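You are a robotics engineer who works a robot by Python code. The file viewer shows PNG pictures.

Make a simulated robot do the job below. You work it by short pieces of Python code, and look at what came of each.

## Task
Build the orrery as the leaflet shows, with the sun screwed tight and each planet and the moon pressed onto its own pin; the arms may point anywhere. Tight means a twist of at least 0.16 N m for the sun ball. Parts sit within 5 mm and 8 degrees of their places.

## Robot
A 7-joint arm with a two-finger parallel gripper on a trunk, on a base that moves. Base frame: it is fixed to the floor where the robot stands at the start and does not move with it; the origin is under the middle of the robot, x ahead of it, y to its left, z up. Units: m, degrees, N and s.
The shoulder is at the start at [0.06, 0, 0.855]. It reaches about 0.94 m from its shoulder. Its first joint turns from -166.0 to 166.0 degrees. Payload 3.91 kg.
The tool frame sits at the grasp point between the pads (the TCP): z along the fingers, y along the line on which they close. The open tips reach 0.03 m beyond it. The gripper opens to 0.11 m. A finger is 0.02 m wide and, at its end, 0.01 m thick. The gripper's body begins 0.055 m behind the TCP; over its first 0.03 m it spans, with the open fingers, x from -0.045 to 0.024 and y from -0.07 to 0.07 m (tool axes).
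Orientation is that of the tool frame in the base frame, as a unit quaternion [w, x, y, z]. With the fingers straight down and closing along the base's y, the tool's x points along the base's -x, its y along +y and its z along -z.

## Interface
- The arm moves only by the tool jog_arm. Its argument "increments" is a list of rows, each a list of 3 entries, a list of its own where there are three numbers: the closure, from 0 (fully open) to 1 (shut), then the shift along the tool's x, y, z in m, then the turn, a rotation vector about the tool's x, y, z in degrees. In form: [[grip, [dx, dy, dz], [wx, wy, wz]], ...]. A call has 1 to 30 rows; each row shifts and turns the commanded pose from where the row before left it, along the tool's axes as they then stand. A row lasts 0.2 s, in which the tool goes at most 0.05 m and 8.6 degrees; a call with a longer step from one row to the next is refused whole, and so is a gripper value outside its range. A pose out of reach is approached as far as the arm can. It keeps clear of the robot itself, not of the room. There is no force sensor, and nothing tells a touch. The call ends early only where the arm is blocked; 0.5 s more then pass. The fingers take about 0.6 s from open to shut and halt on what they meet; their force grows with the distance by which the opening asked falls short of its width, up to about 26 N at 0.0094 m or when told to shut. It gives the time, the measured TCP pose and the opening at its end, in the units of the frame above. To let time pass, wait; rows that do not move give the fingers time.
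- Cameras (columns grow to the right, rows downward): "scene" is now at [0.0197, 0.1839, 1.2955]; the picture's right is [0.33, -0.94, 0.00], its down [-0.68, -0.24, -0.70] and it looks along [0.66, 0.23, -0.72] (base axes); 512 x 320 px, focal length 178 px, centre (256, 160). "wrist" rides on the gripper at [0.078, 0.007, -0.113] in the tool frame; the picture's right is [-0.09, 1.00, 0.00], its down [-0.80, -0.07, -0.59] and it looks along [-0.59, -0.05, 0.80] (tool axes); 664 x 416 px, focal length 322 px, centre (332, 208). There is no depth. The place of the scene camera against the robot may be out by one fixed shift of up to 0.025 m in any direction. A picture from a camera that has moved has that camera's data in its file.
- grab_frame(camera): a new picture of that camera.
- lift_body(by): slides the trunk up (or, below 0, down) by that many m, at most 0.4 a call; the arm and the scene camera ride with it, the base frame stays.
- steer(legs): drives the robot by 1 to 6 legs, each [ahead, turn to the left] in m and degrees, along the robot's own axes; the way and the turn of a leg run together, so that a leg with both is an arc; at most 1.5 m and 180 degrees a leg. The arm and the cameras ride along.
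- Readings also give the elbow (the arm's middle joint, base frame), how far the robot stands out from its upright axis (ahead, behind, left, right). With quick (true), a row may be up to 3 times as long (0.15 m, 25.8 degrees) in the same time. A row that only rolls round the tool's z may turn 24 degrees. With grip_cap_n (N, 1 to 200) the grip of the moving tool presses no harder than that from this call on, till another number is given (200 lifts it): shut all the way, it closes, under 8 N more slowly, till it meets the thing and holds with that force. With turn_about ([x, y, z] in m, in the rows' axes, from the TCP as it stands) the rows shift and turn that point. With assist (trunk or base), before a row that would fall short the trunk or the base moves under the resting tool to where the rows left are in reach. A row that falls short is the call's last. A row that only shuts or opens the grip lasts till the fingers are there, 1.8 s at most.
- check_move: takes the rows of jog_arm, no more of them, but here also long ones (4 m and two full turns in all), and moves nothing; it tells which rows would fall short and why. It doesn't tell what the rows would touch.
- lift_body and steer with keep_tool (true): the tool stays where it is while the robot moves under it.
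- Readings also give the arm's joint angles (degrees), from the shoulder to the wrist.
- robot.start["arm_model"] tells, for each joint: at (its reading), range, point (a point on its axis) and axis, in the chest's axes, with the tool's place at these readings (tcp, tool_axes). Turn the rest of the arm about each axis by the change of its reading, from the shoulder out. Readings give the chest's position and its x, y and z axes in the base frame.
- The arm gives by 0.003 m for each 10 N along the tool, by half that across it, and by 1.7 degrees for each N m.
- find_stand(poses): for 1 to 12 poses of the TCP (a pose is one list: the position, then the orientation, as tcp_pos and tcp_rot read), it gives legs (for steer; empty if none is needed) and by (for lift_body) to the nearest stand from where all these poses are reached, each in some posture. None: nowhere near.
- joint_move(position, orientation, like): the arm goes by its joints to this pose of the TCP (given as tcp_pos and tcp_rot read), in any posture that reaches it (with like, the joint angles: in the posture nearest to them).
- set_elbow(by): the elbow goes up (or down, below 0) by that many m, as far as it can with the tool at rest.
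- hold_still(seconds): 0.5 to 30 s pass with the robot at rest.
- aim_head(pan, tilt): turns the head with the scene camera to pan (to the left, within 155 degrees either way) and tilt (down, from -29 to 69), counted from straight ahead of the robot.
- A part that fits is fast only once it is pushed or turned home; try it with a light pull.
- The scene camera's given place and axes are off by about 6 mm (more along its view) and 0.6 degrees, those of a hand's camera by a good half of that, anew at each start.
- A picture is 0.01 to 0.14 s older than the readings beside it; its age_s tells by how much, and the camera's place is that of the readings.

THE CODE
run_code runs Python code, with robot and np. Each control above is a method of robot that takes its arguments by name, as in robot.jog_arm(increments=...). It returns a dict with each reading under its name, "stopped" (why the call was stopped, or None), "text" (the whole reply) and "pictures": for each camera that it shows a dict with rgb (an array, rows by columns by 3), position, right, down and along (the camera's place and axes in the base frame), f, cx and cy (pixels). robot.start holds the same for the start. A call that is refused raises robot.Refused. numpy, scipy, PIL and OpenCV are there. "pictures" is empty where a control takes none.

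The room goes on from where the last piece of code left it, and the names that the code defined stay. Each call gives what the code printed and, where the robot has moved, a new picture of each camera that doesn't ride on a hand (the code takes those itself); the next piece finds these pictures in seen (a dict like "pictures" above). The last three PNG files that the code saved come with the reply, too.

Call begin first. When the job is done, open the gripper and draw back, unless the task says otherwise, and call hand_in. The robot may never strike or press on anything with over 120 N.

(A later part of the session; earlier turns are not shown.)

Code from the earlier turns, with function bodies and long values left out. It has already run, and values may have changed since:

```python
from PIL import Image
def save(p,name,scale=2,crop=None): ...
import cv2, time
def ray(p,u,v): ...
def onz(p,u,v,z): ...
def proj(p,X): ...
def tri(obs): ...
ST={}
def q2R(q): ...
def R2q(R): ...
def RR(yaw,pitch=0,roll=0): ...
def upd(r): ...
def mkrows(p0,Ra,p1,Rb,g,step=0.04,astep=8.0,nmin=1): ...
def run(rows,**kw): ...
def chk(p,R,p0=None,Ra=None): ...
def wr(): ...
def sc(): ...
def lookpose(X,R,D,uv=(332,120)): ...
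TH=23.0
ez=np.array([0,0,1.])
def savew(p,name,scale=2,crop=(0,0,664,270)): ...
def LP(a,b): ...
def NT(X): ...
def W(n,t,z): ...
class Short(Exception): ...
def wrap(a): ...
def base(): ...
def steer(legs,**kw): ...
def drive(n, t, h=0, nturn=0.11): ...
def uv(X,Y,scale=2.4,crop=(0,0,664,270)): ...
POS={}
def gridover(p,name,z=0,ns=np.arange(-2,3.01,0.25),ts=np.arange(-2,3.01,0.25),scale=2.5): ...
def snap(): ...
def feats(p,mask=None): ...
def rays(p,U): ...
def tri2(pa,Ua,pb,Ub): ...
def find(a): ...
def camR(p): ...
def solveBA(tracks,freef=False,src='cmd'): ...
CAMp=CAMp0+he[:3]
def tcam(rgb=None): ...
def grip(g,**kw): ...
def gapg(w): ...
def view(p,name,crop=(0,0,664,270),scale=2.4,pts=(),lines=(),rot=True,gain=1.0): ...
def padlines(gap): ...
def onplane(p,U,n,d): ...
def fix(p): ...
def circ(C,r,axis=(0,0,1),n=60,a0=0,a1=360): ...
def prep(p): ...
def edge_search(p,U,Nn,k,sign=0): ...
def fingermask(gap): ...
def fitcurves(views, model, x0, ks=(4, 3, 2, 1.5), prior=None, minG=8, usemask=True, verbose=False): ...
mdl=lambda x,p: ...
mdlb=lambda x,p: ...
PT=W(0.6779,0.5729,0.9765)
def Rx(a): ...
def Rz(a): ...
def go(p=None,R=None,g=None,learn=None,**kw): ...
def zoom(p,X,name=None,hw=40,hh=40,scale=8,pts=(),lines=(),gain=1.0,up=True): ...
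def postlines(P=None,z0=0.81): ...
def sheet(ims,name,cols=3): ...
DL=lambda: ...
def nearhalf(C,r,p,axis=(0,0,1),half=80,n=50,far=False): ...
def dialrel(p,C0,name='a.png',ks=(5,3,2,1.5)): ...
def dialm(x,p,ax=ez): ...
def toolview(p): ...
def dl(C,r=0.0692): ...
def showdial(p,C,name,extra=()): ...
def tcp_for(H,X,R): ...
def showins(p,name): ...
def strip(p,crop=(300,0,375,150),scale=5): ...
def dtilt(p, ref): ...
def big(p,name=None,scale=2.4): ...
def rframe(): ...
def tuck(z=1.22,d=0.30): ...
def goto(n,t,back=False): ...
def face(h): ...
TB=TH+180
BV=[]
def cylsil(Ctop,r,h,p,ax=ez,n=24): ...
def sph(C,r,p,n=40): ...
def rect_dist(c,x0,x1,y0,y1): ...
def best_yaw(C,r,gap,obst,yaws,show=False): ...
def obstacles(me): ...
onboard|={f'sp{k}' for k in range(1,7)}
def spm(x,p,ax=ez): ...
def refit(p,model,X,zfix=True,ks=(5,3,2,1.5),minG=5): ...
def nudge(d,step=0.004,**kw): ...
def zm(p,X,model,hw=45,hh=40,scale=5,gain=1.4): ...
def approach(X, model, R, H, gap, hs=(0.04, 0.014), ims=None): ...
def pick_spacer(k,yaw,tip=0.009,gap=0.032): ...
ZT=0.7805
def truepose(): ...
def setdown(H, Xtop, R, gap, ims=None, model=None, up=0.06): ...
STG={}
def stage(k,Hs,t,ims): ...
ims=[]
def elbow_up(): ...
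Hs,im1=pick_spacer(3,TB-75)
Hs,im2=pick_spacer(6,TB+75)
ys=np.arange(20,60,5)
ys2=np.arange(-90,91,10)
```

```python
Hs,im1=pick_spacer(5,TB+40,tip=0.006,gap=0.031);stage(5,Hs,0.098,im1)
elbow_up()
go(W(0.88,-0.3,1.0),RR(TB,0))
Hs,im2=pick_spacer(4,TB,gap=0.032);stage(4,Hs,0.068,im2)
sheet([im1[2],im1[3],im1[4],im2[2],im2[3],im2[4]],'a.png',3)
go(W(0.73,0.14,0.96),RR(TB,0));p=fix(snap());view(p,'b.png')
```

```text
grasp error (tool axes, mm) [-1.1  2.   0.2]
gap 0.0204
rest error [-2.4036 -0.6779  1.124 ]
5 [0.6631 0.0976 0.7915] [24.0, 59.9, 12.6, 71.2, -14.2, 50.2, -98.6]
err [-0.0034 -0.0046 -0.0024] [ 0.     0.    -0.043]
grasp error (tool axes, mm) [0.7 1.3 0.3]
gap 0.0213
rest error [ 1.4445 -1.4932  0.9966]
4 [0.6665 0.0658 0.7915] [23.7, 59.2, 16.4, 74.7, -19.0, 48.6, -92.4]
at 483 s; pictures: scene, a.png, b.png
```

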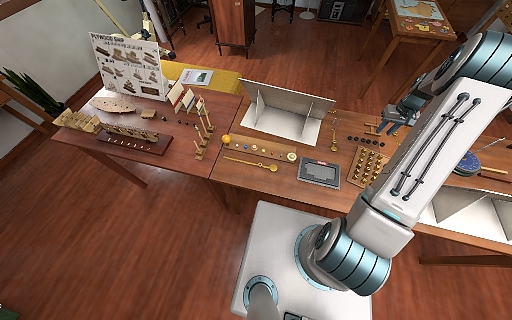

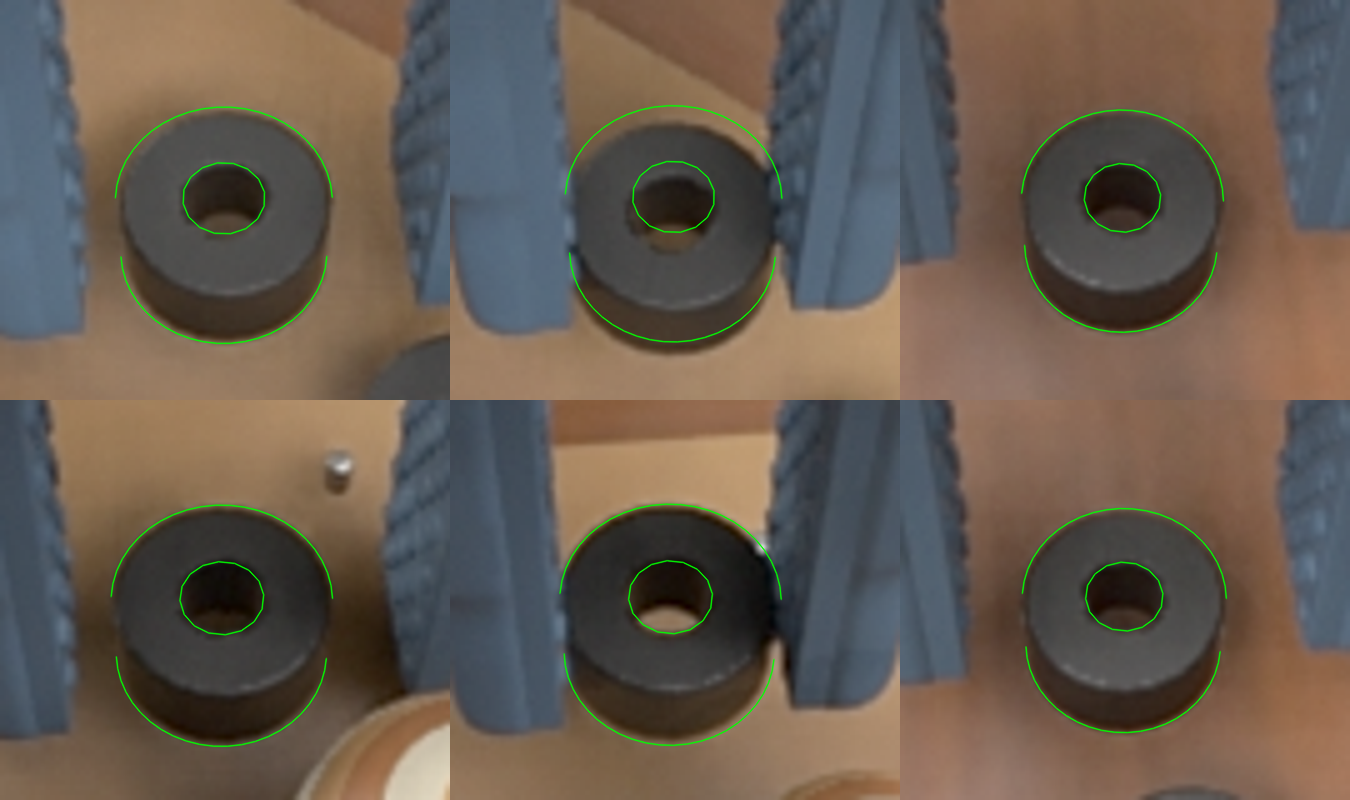

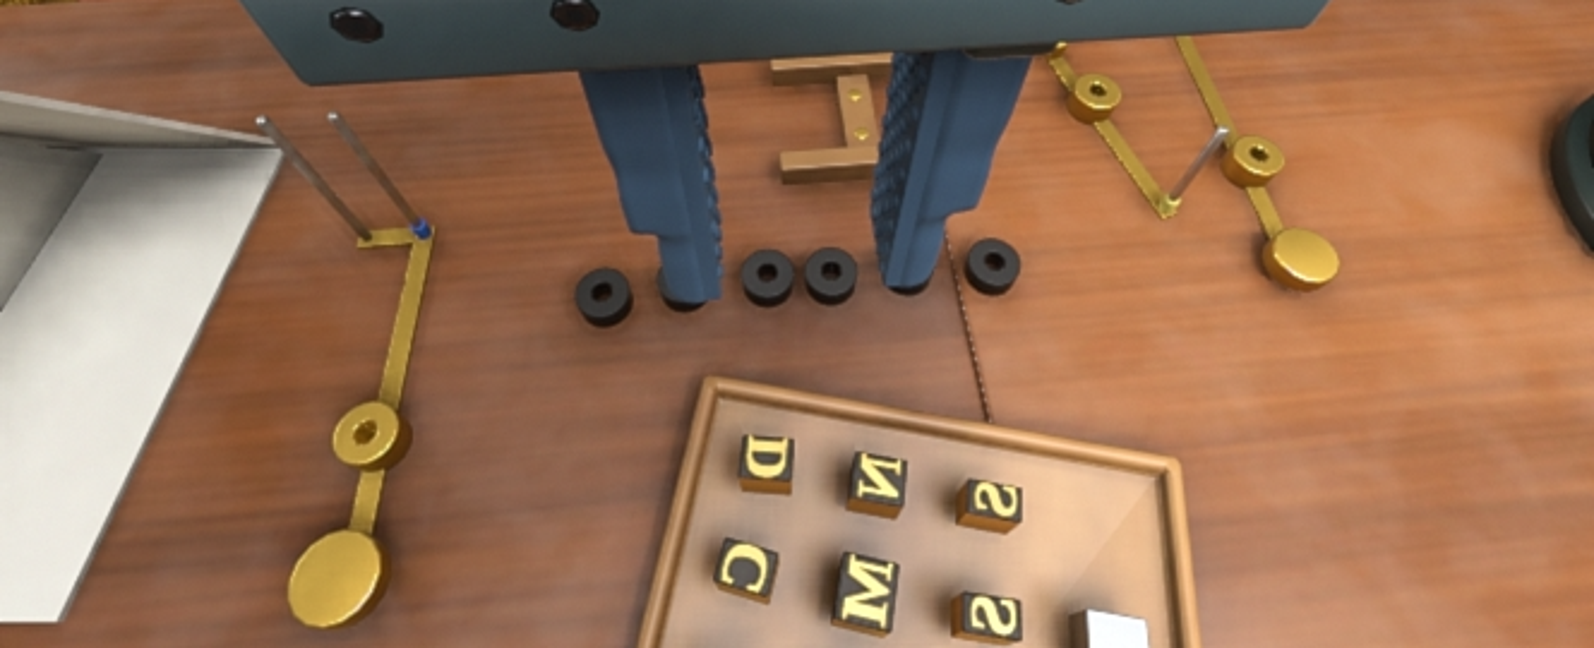

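```python
go(W(0.9,0.0,1.02));elbow_up()
AV=[]
for n,t,z,y in [(0.96,-0.30,1.0,0),(0.97,-0.36,0.90,0),(0.945,-0.34,0.88,90)]:
    go(W(n,t,z),RR(TB+y,0),g=gapg(0.06),step=0.02);AV.append(fix(snap()))
def hubm0(x,p): return cylsil(x[:3],x[3],x[4],p)[:1]+[(nearhalf(np.array(x[:3]),x[3],p,half=85,n=24),0),(circ(x[:3],x[5],n=16),0)]
x=fitcurves(AV+[BV[2]],hubm0,[*POS['hub'],0.012,0.012,0.0042],ks=(4,3,2,1.5),verbose=True);print(NT(x[:3]),x[3:])
POS['hubS']=x[:3]
sheet([zoom(p,x[:3],hw=60,hh=50,scale=6,lines=[c for c,_ in hubm0(x,p)]+[nearhalf(np.r_[x[:2],ZT],x[3],p)],up=False) for p in AV[1:]],'a.png',2)
view(AV[0],'b.png')
```

```text
n 258 med 0.33
[ 0.9433 -0.3536  0.7933] [0.0107 0.012  0.0039]
at 493 s; pictures: scene, a.png, b.png
```

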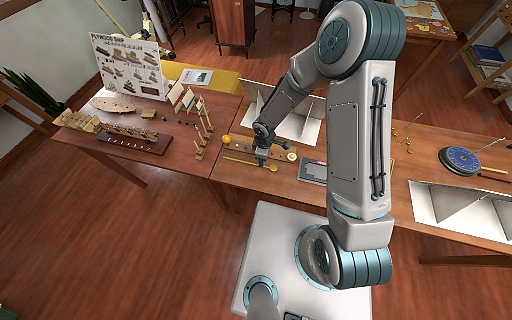

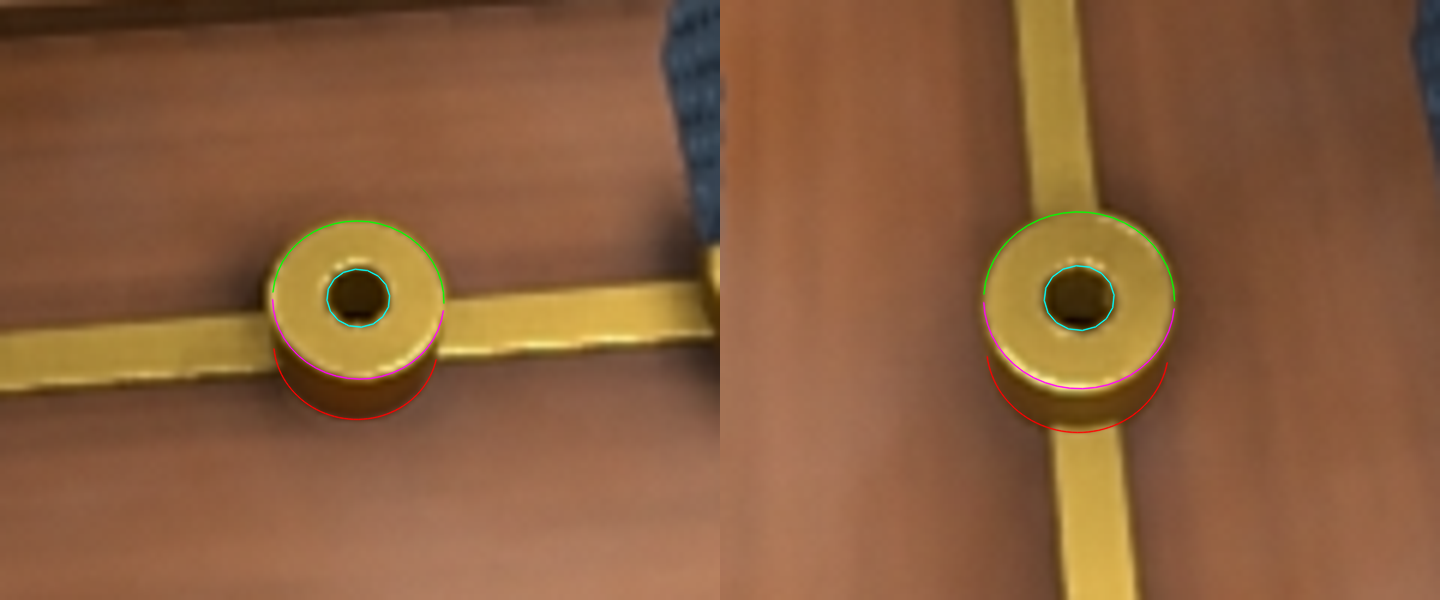

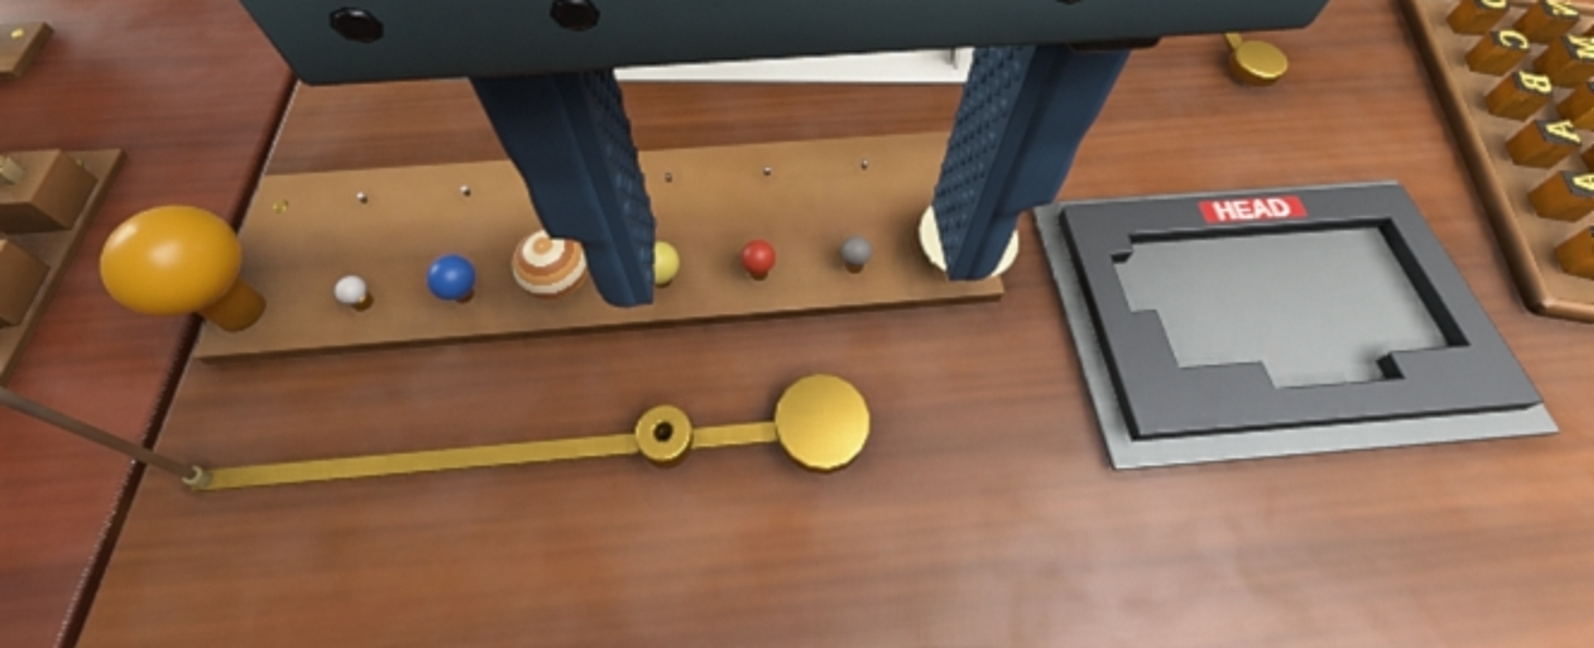

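```python
HR,HH=0.0108,0.013
def hubm(x,p,ax=ez): 
    C=np.array(x[:3]);return [(circ(C,HR,ax,n=48),0),(circ(C,0.004,ax,n=16),0)]
R=RR(TB+90,0);ims=[]
X=POS['hubS'].copy();X[2]=ZT+HH
p,Xs=approach(X,hubm,R,np.array([0,0,0.03-0.0118]),0.034,ims=ims)
HtS=p['R'].T@(Xs-p['P']);HtS[1]=0;pre=p
grip(1.0,grip_cap_n=200);print('gap',ST['gap'])
nudge([0,0,0.012],step=0.004);p=fix(snap());ims.append(zm(p,p['P']+p['R']@HtS,hubm))
sheet(ims,'a.png',4)
Image.fromarray(np.hstack([view(q,None,crop=(232,0,432,250),scale=3.5) for q in (pre,p)])).save('b.png')
```

```text
grasp error (tool axes, mm) [0.2 0.  1.8]
gap 0.0206
at 499 s; pictures: scene, a.png, b.png
```

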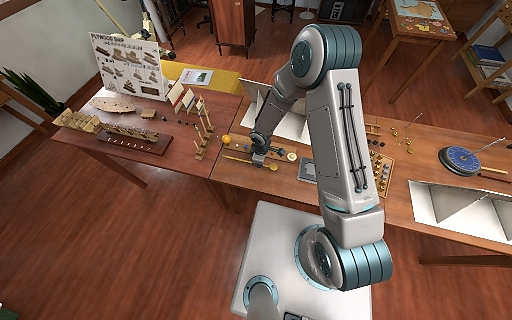

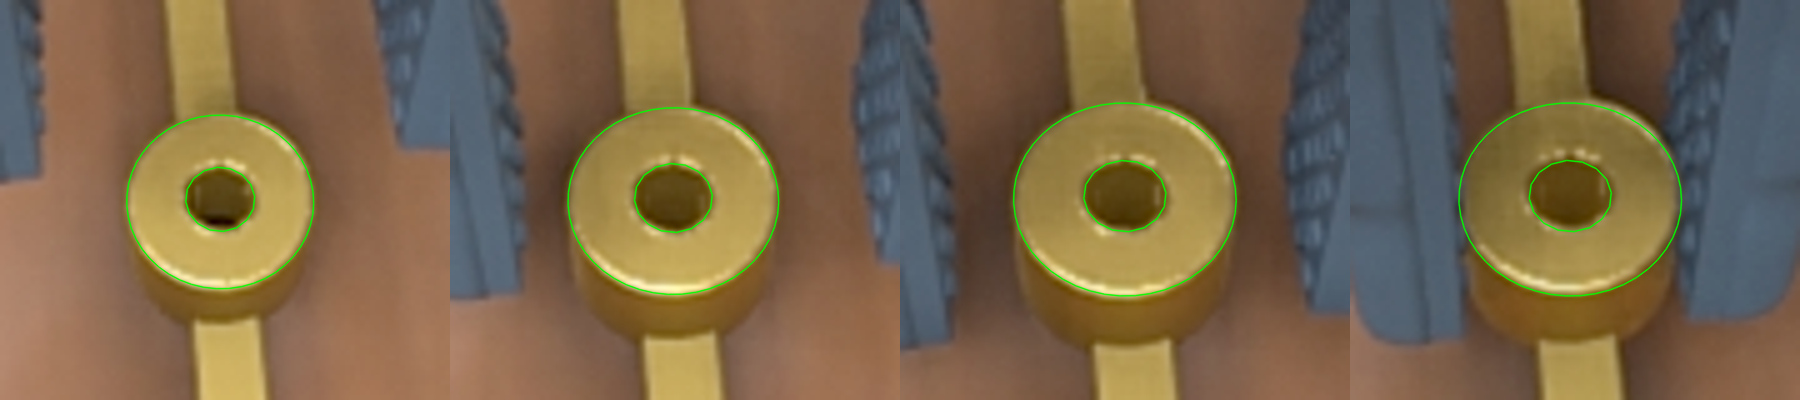

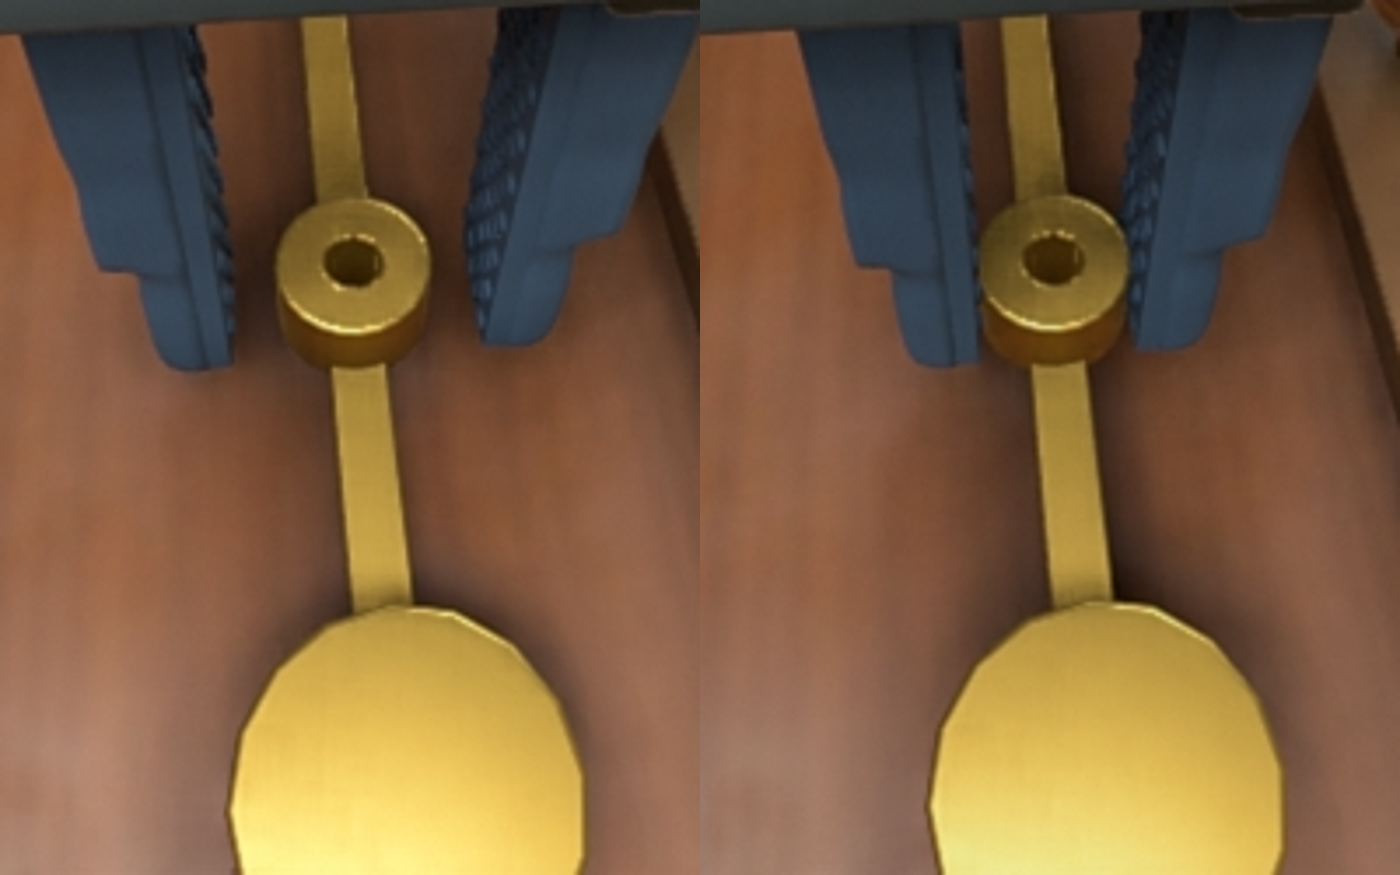

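```python
go(ST['cp']+ez*0.1,step=0.015);go(np.r_[ST['cp'][:2],1.2],step=0.03)
def tuck(z=1.22,d=0.30,yaw=0):
    C,A,h=rframe();P=C+A[0]*d;P[2]=z;go(P,RR(h+yaw,0),step=0.03)
tuck(yaw=90);print(ST['r']['stands out'],ST['q'])
def to_front(t=0.45,n=0.15,h=0):
    n0,t0,h0=base()
    if n0<1.47: steer([[-(1.50-n0),0]])
    goto(1.50,1.37);goto(0.05,1.37);goto(0.05,t);face(h)
    n0,t0,h0=base()
    if h==0 and n-n0>0.01: steer([[n-n0,0]])
    print('base',np.round(base(),3))
def to_back(t=-0.3,n=1.36):
    n0,t0,h0=base()
    if n0>0.08 and abs(h0)<20: steer([[-(n0-0.05),0]])
    goto(0.05,1.37);goto(1.50,1.37);goto(1.50,t);face(180)
    n0,t0,h0=base()
    if n0-n>0.01: steer([[n0-n,0]])
    print('base',np.round(base(),3))
to_front(t=0.36,n=0.14)
robot.aim_head(pan=0,tilt=58)
q=fix(snap());view(q,'a.png',crop=(232,0,432,250),scale=3.5);print(ST['gap'])
```

```text
[0.353, 0.251, 0.26, 0.258] [14.7, -22.5, 10.6, 130.2, 4.3, 72.0, -96.3]
base [ 0.147  0.352 -0.3  ]
0.0207
at 551 s; pictures: scene, a.png
```

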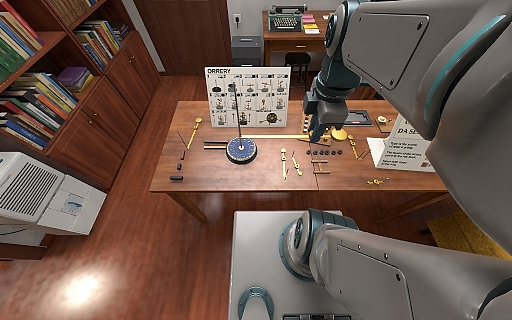

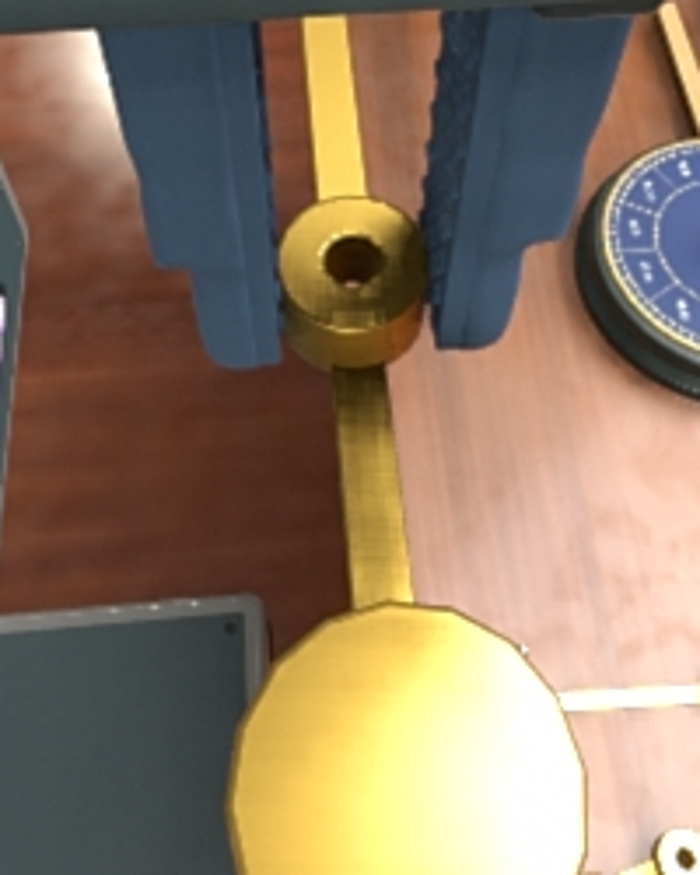

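```python
R=RR(TH+90,0);ims=[]
go(W(0.52,0.60,1.1),R,step=0.03);go(W(0.53,0.60,0.88),step=0.02)
POS['hubS']=setdown(HtS,W(0.53,0.60,ZT+HH),R,0.034,ims,hubm);print(NT(POS['hubS']),ST['q'])
go(W(0.53,0.58,1.08),g=0.0)
PV2=[]
for y,pi,D in [(90,0,0.21),(0,0,0.21),(-90,0,0.21)]:
    R=RR(TH+y,pi);P=lookpose(PT,R,D,uv=(332,140));go(P,R,step=0.02);PV2.append(fix(snap()))
m=lambda x,p:[(circ(x[:3],0.0121,n=40),0),(circ(x[:3],0.0672,n=120),0)]
xd2=fitcurves(PV2,m,[PT[0],PT[1],0.815],ks=(3,2,1.5),verbose=True);print('dial',NT(xd2))
sheet(ims+[zoom(p,PT,hw=15,hh=13,scale=15,lines=postlines(),up=False)[:390,:450].copy() if 0 else cv2.resize(zoom(p,PT,hw=18,hh=16,scale=12.5,lines=postlines(),up=False),(450,400)) for p in PV2],'a.png',4)
view(PV2[1],'b.png',lines=[proj(PV2[1],c) for c,_ in m(xd2,0)])
```

```text
rest error [-1.6079 -0.0399  0.9902]
[0.529  0.601  0.7935] [-20.4, 38.7, 20.5, 124.1, -34.9, 22.7, -20.7]
n 442 med 0.41
dial [0.6776 0.5736 0.8152]
at 571 s; pictures: scene, a.png, b.png
```

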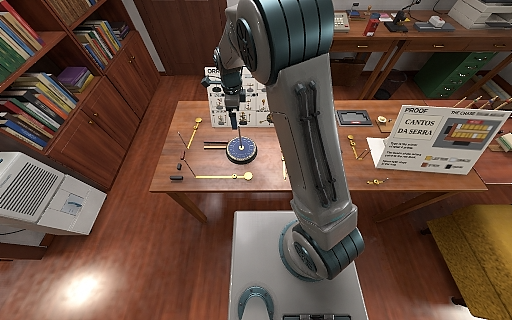

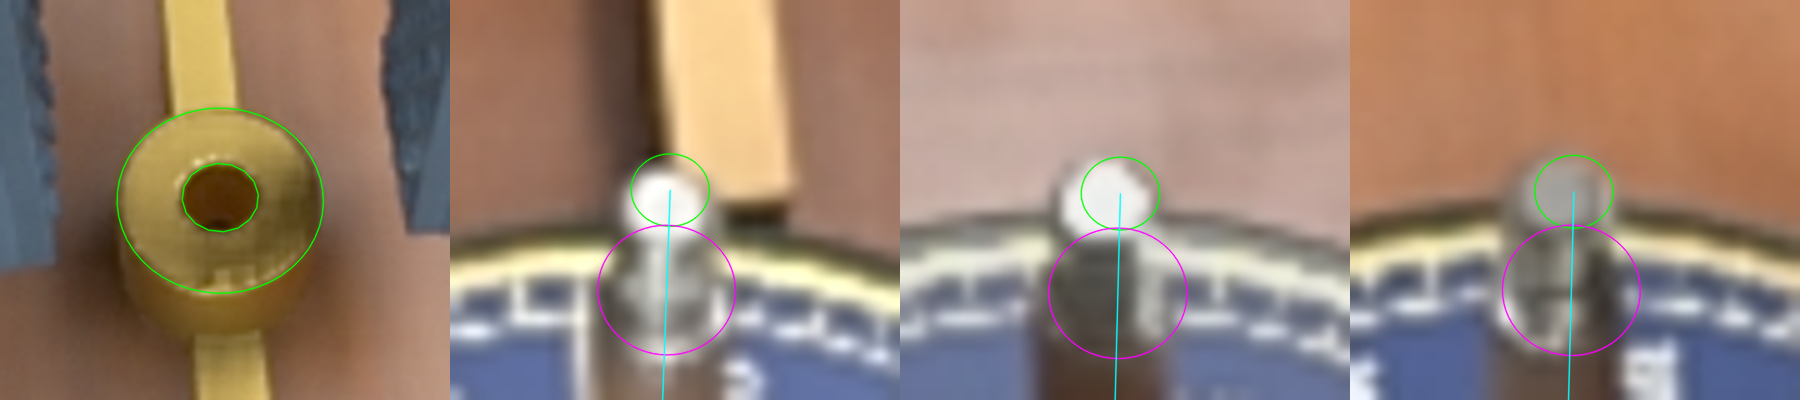

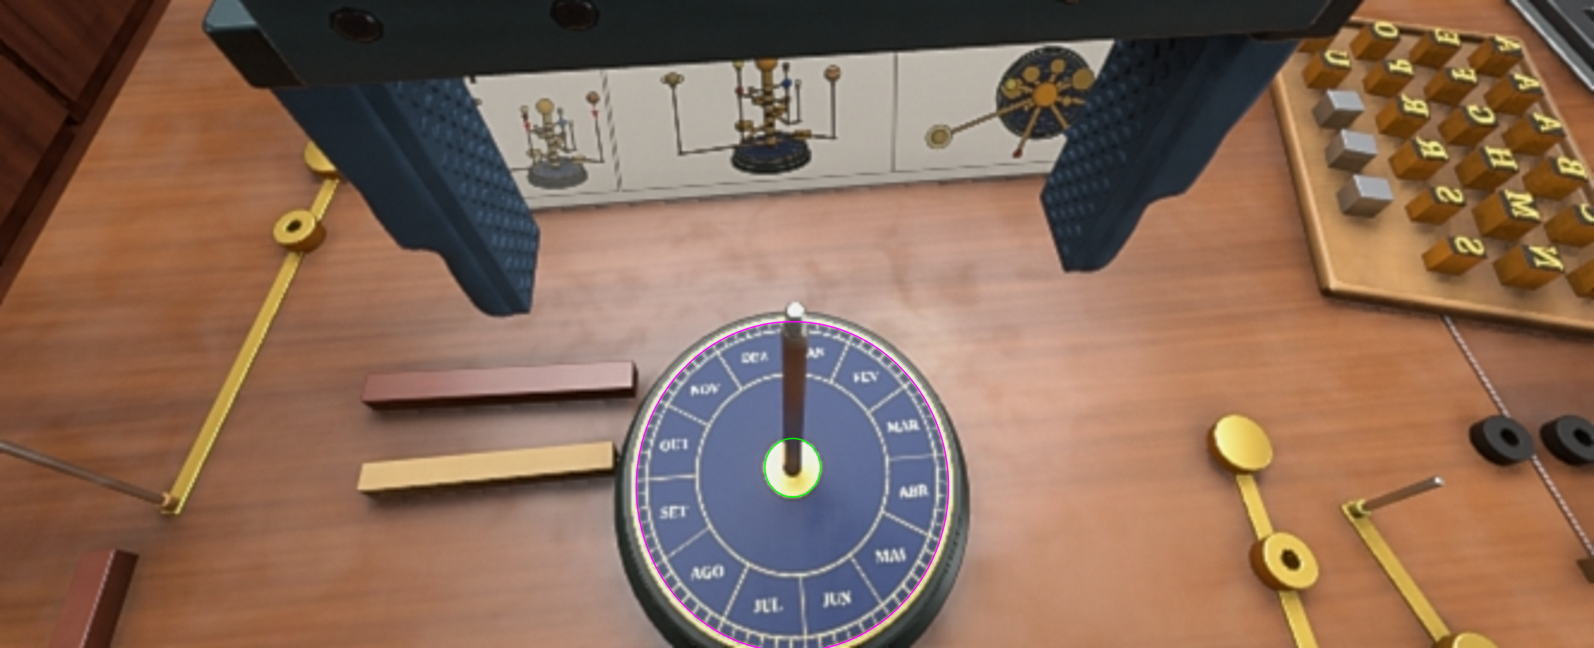

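```python
CAMp[1]=0.0089
PT=W(0.6779,0.5731,0.9768);ZD=0.8152
def tiltH(h,clear=0.0012,back=0.001,p=45):
    # top centre of a part of height h, in the tool frame, for a leaning grip
    c,s=np.cos(np.radians(p)),np.sin(np.radians(p));up=h-clear
    return np.array([-0.01-back*c+up*s,0,0.03-back*s-up*c])
SH=0.011
RT=RR(TH-90,-45);print(NT(RT[:,2]),NT(RT[:,0]),tiltH(SH))
X=STG[1]
go(W(0.62,0.3,1.08),RR(TH-90,0));elbow_up();print(ST['q'])
go(X-RT@tiltH(SH)+ez*0.18,RT,g=gapg(0.034));print(ST['q'],NT(ST['r']['elbow']))
print(chk(X-RT@tiltH(SH),RT));print(chk(PT-RT@tiltH(SH),RT))
p=fix(snap());view(p,'a.png')
robot.aim_head(pan=-15,tilt=50);save(sc(),'b.png',3)
```

```text
[ 0.      0.7071 -0.7071] [0.     0.7071 0.7071] [-0.0038  0.      0.0224]
[-7.6, 15.4, -16.9, 117.1, 6.1, 48.3, 77.3]
[28.0, 43.4, -4.9, 97.7, 42.3, 73.4, 32.4] [0.4587 0.2108 1.379 ]
every row is in reach
every row is in reach
at 576 s; pictures: scene, a.png, b.png
```

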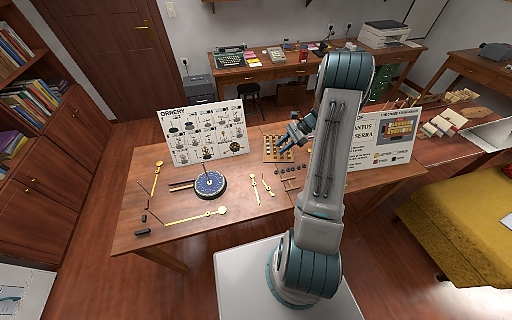

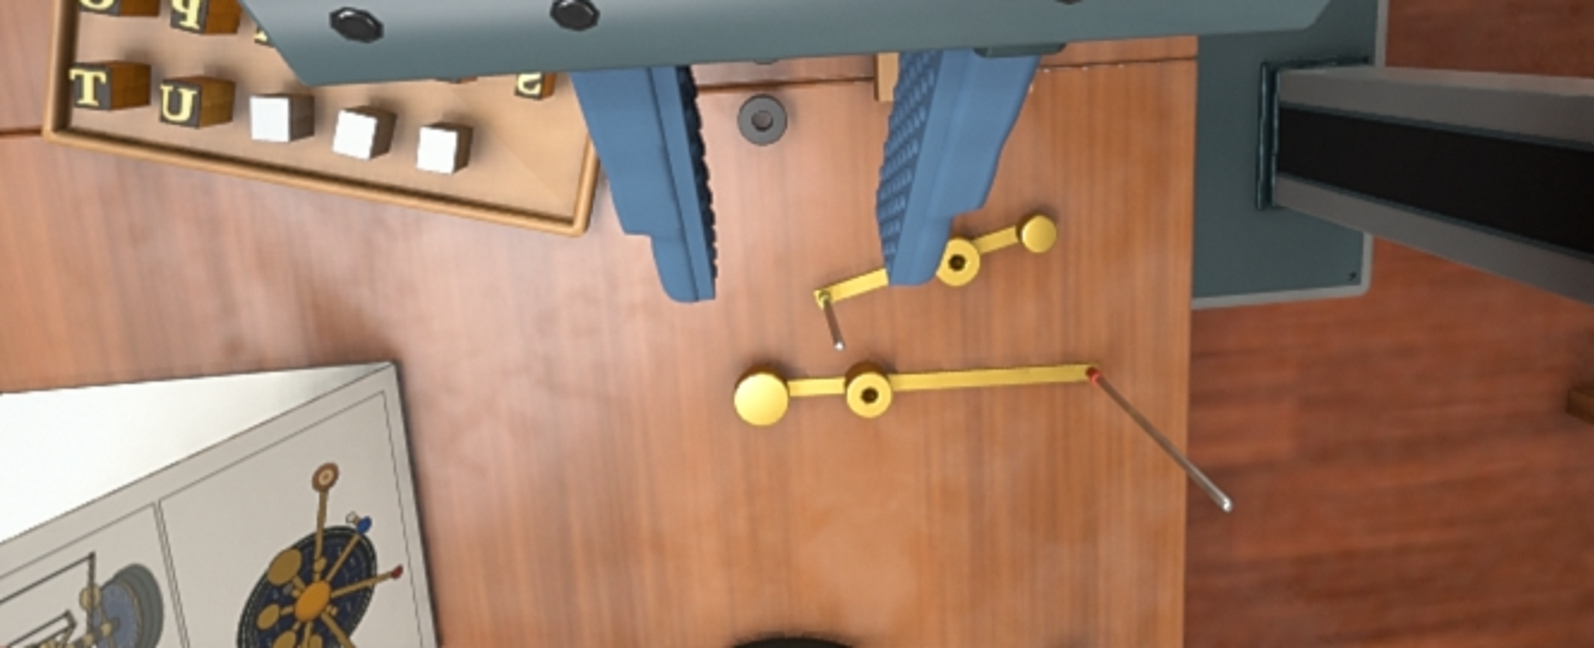

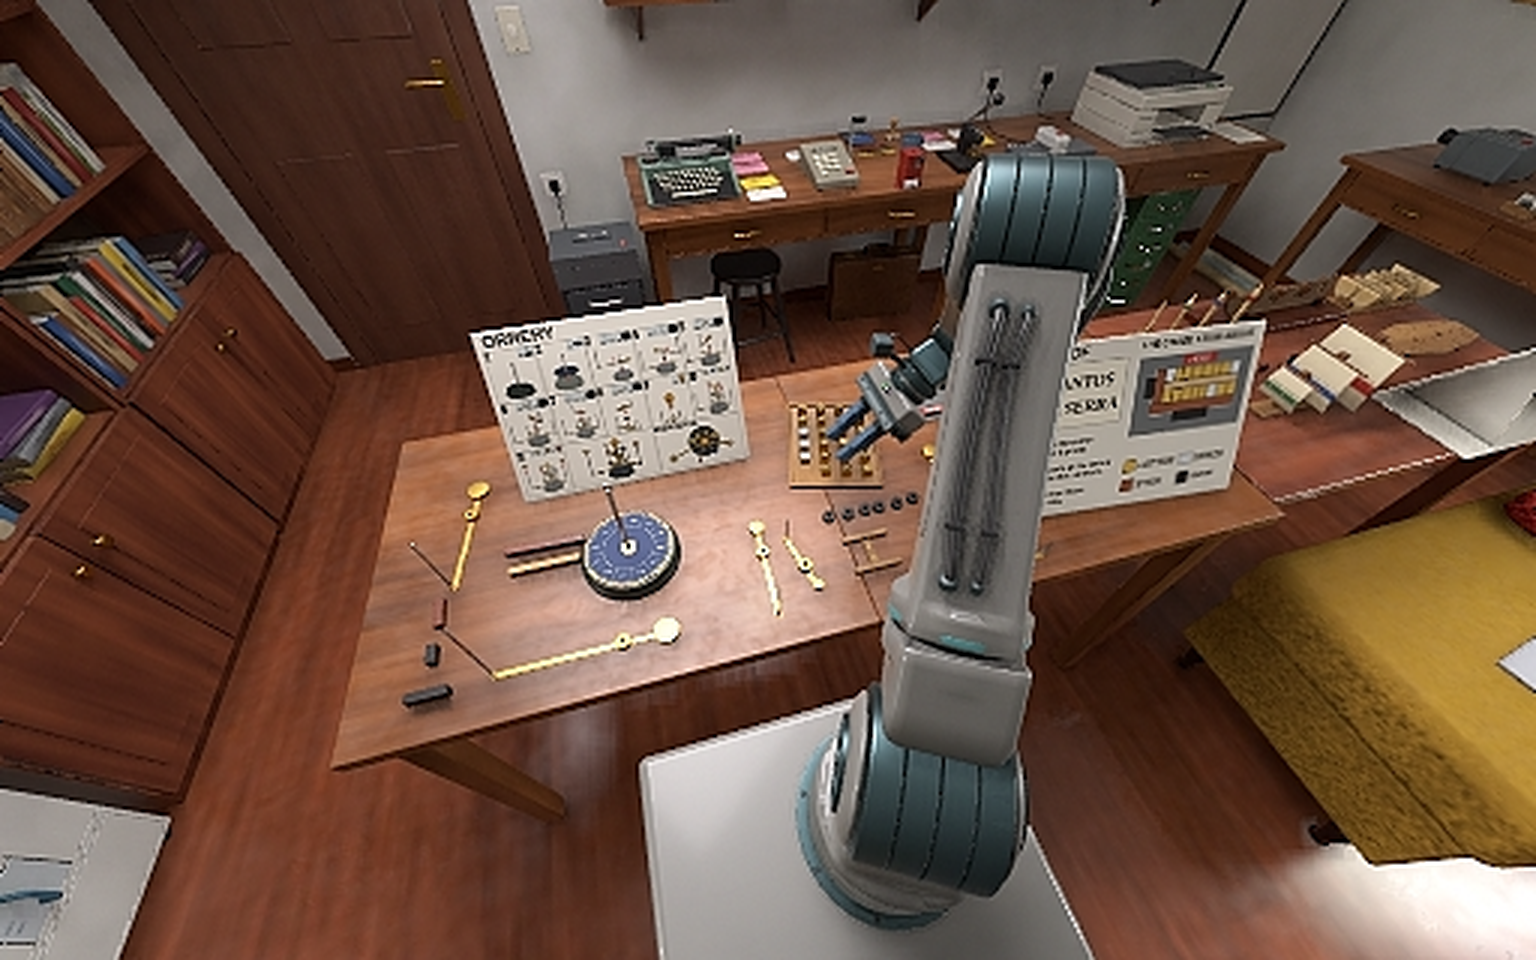

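```python
def approach(X,model,R,H,gap,hs=(0.035,0.014,0.004),ims=None,tol=0.005):
    X=np.array(X,float)
    go(X-R@H+ez*hs[0],R,g=gapg(gap),step=0.012)
    for h in list(hs[1:])+[0.0]:
        p=fix(snap());Xs=refit(p,model,X)
        if ims is not None and h in (hs[1],): ims.append(zm(p,Xs,model))
        if np.linalg.norm(Xs-X)>tol: raise Short(f'part moved? {NT(Xs-X)}')
        d=Xs-p['R']@H+ez*h-p['P'];d[:2]*=0.75
        nudge(d,step=0.004)
    p=fix(snap());Xs=refit(p,model,X);err=Xs-(p['P']+p['R']@H)
    if ims is not None: ims.append(zm(p,Xs,model))
    print('grasp error (n,t,z mm)',(NT(err)*1000).round(1))
    return p,Xs
def held(p,model,H0,ax0,name=None):
    # fit the held part in the tool frame; its distance from the camera is kept
    q=toolview(p);v=H0-CAMp;v/=np.linalg.norm(v);a=np.cross(v,[0,1,0]);a/=np.linalg.norm(a);b=np.cross(v,a)
    f=lambda x:H0+a*x[0]+b*x[1]
    x=fitcurves([q],lambda x,q:model(f(x),q,ax0),[0,0],ks=(4,3,2,1.2),minG=5)
    H=f(x);U=proj(q,H)
    im=zoom(q,U,hw=45,hh=40,scale=5,lines=[(c,(0,255,0)) for c,_ in model(H,q,ax0)],gain=1.4,up=False)
    return H,im
def grab(X,model,R,H,gap=0.034,cap=200,lift=0.02,**kw):
    ims=[];p,Xs=approach(X,model,R,H,gap,ims=ims,**kw)
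    Ht=p['R'].T@(Xs-p['P']);ax=p['R'].T@ez
    grip(1.0,grip_cap_n=cap)
    nudge(ez*lift,step=0.005);p=fix(snap());Ht[1]=0
    H2,im=held(p,model,Ht,ax);ims.append(im)
    print('gap',ST['gap'],'held at',H2,'shift mm',((H2-Ht)*1000).round(1))
    return H2,ax,ims
Hh,axh,ims=grab(STG[1],spm,RT,tiltH(SH));sheet(ims,'a.png',3)
```

```text
grasp error (n,t,z mm) [-0.9  0.5 -0.2]
gap 0.021 held at [-0.0037 -0.0003  0.0228] shift mm [-0.1 -0.3 -0.1]
at 584 s; pictures: scene, a.png
```

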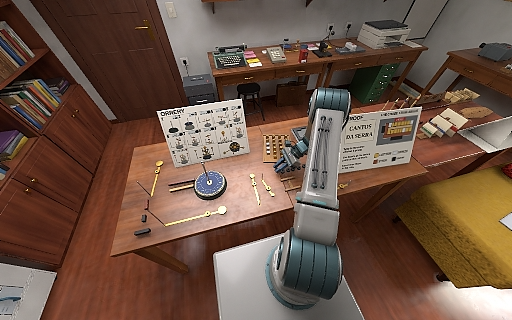

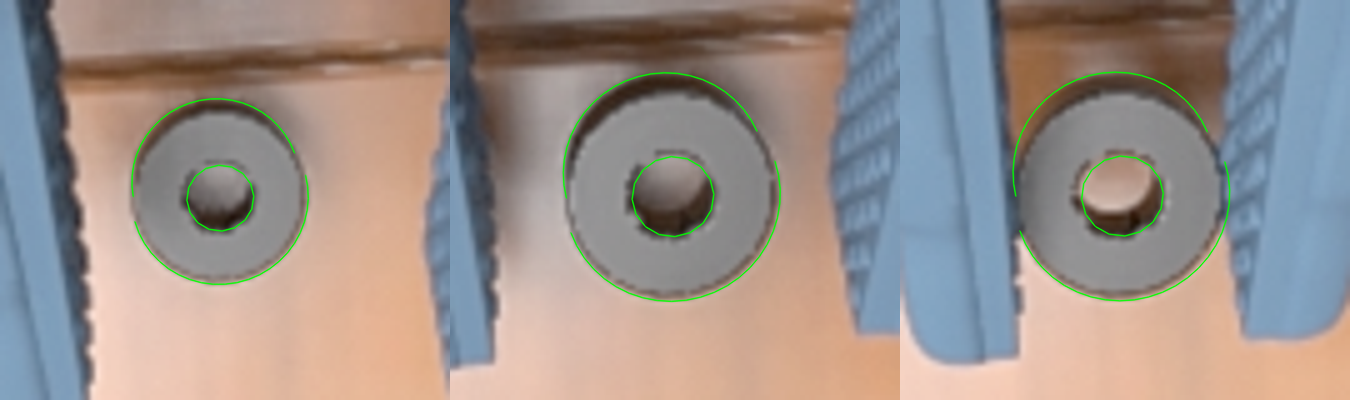

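```python
def over(H,ax,h,R,dz,X=None,**kw):
    X=PT if X is None else X
    Hb=H-ax*h
    return go(X+ez*dz-R@Hb,R,**kw)
def insview(p,H,ax,h,scale=10,hw=25,extra=()):
    R=p['R'];T=p['P']+R@H;Bm=T-R@ax*h
    L=[(circ(T,0.0042,R@ax),(0,255,0)),(circ(Bm,0.0042,R@ax),(0,160,0)),(circ(PT,0.0021),(255,0,255)),(circ(np.r_[Bm[:2],PT[2]],0.0021),(0,255,255))]+list(extra)
    return np.vstack([zoom(p,T,hw=hw,hh=hw-5,scale=scale,lines=L,up=False,gain=1.2),zoom(p,T,hw=hw,hh=hw-5,scale=scale,up=False,gain=1.2)])
def relread(p,H,ax,h): return NT(p['P']+p['R']@(H-ax*h)-PT)*1000
go(np.r_[ST['cp'][:2],1.05],step=0.03)
over(Hh,axh,SH,RT,0.04,step=0.03);print(ST['q'])
ims=[]
for dz in (0.015,0.006,0.003):
    over(Hh,axh,SH,RT,dz,step=0.005);p=fix(snap());ims.append(insview(p,Hh,axh,SH));print(relread(p,Hh,axh,SH))
sheet(ims,'a.png',3)
```

```text
[-0.7, 31.0, 9.5, 110.2, 57.9, 48.5, 54.8]
[ 0.1472  2.7927 14.9368]
[-0.0006  1.2161  5.1741]
[-0.09    2.0665  2.3024]
at 592 s; pictures: scene, a.png
```

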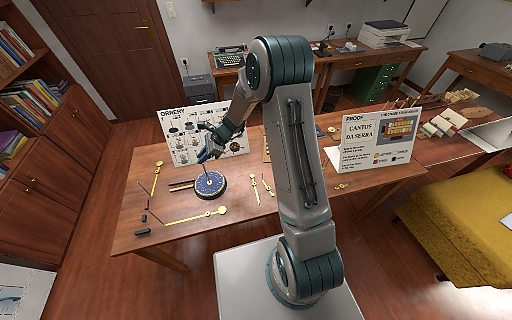

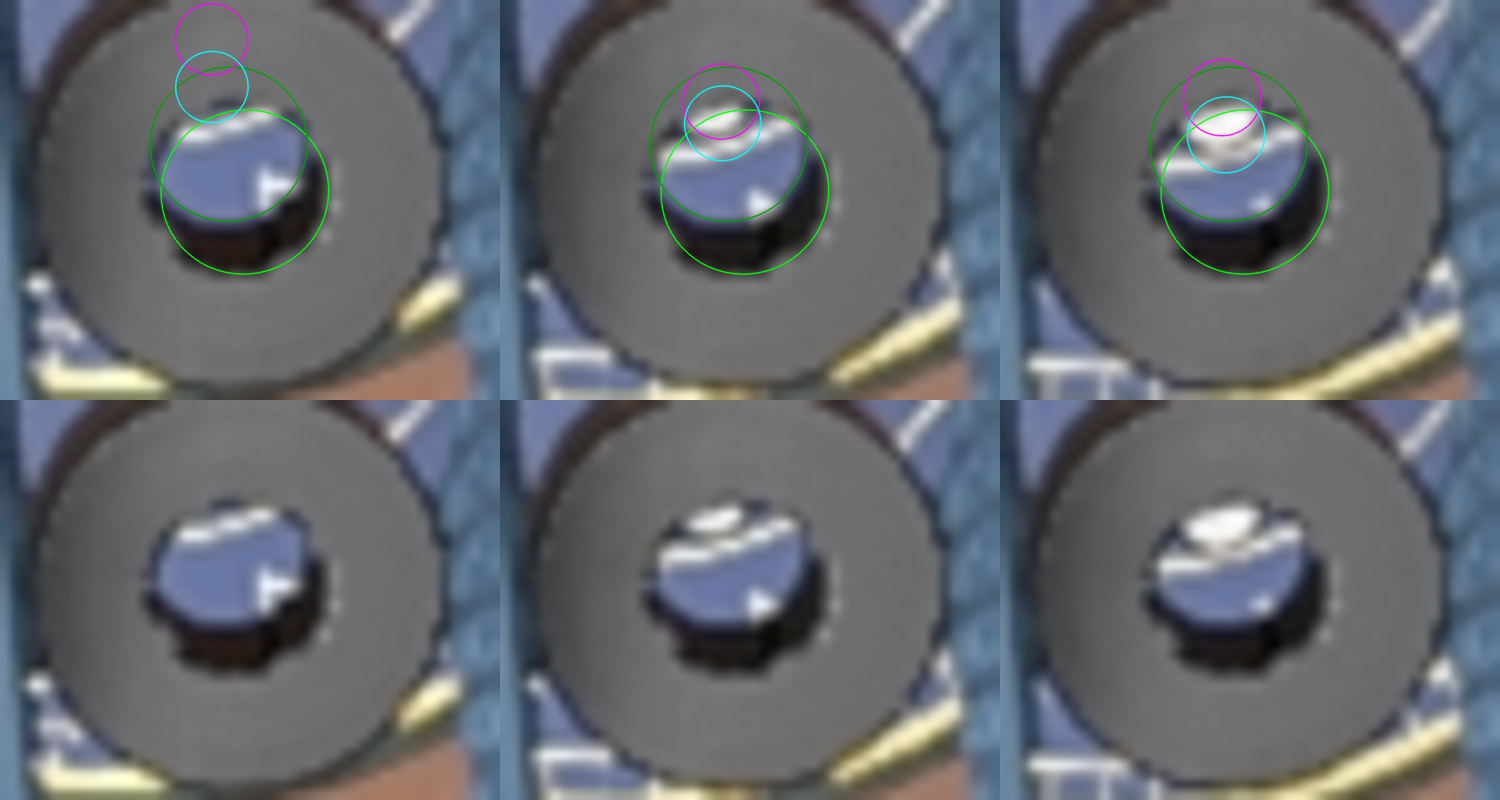

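```python
ims=[]
for d in (W(0,-0.0014,0),W(0,0,-0.004),W(0,0,-0.005)):
    nudge(d,step=0.002);p=fix(snap());ims.append(insview(p,Hh,axh,SH));print(relread(p,Hh,axh,SH))
sheet(ims,'a.png',3)
```

```text
[-0.1918 -0.424   2.639 ]
[-0.4276 -0.4188 -2.217 ]
[-0.124  -0.6358 -6.753 ]
at 594 s; pictures: scene, a.png
```

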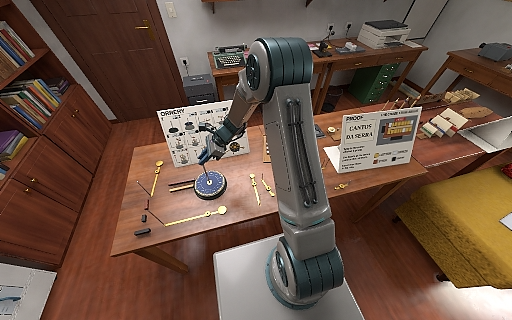

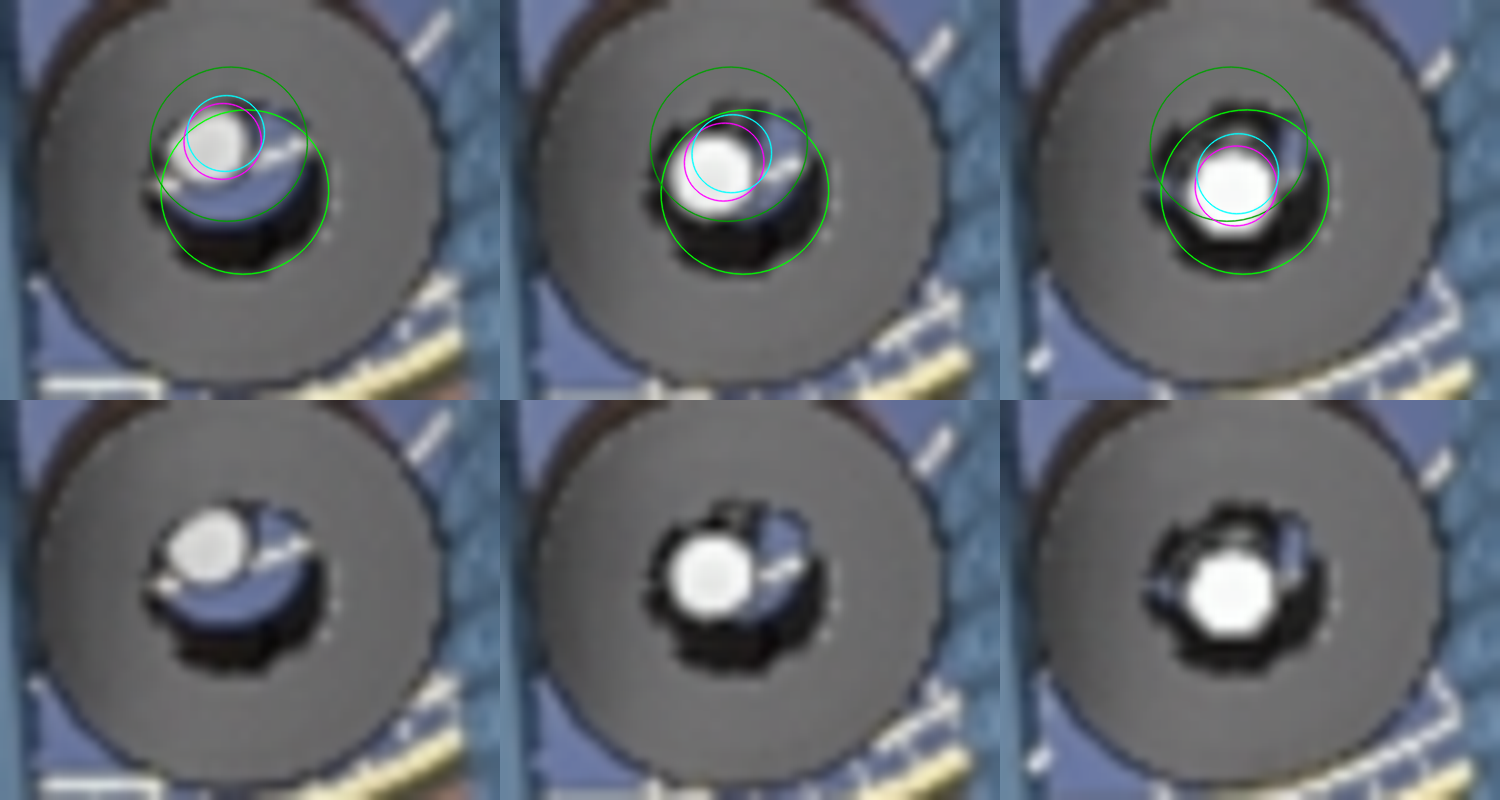

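```python
ims=[]
for d in (W(0.0002,0.0006,-0.003),W(0,0,-0.006),W(0,0,-0.012)):
    nudge(d,step=0.002);p=fix(snap());ims.append(insview(p,Hh,axh,SH));print(relread(p,Hh,axh,SH),ST['gap'])
sheet(ims,'a.png',3)
```

```text
[-0.5524 -0.837  -9.0198] 0.021
[  0.2228   0.2311 -15.6023] 0.021
[ -0.7048   0.1053 -27.2853] 0.021
at 598 s; pictures: scene, a.png
```

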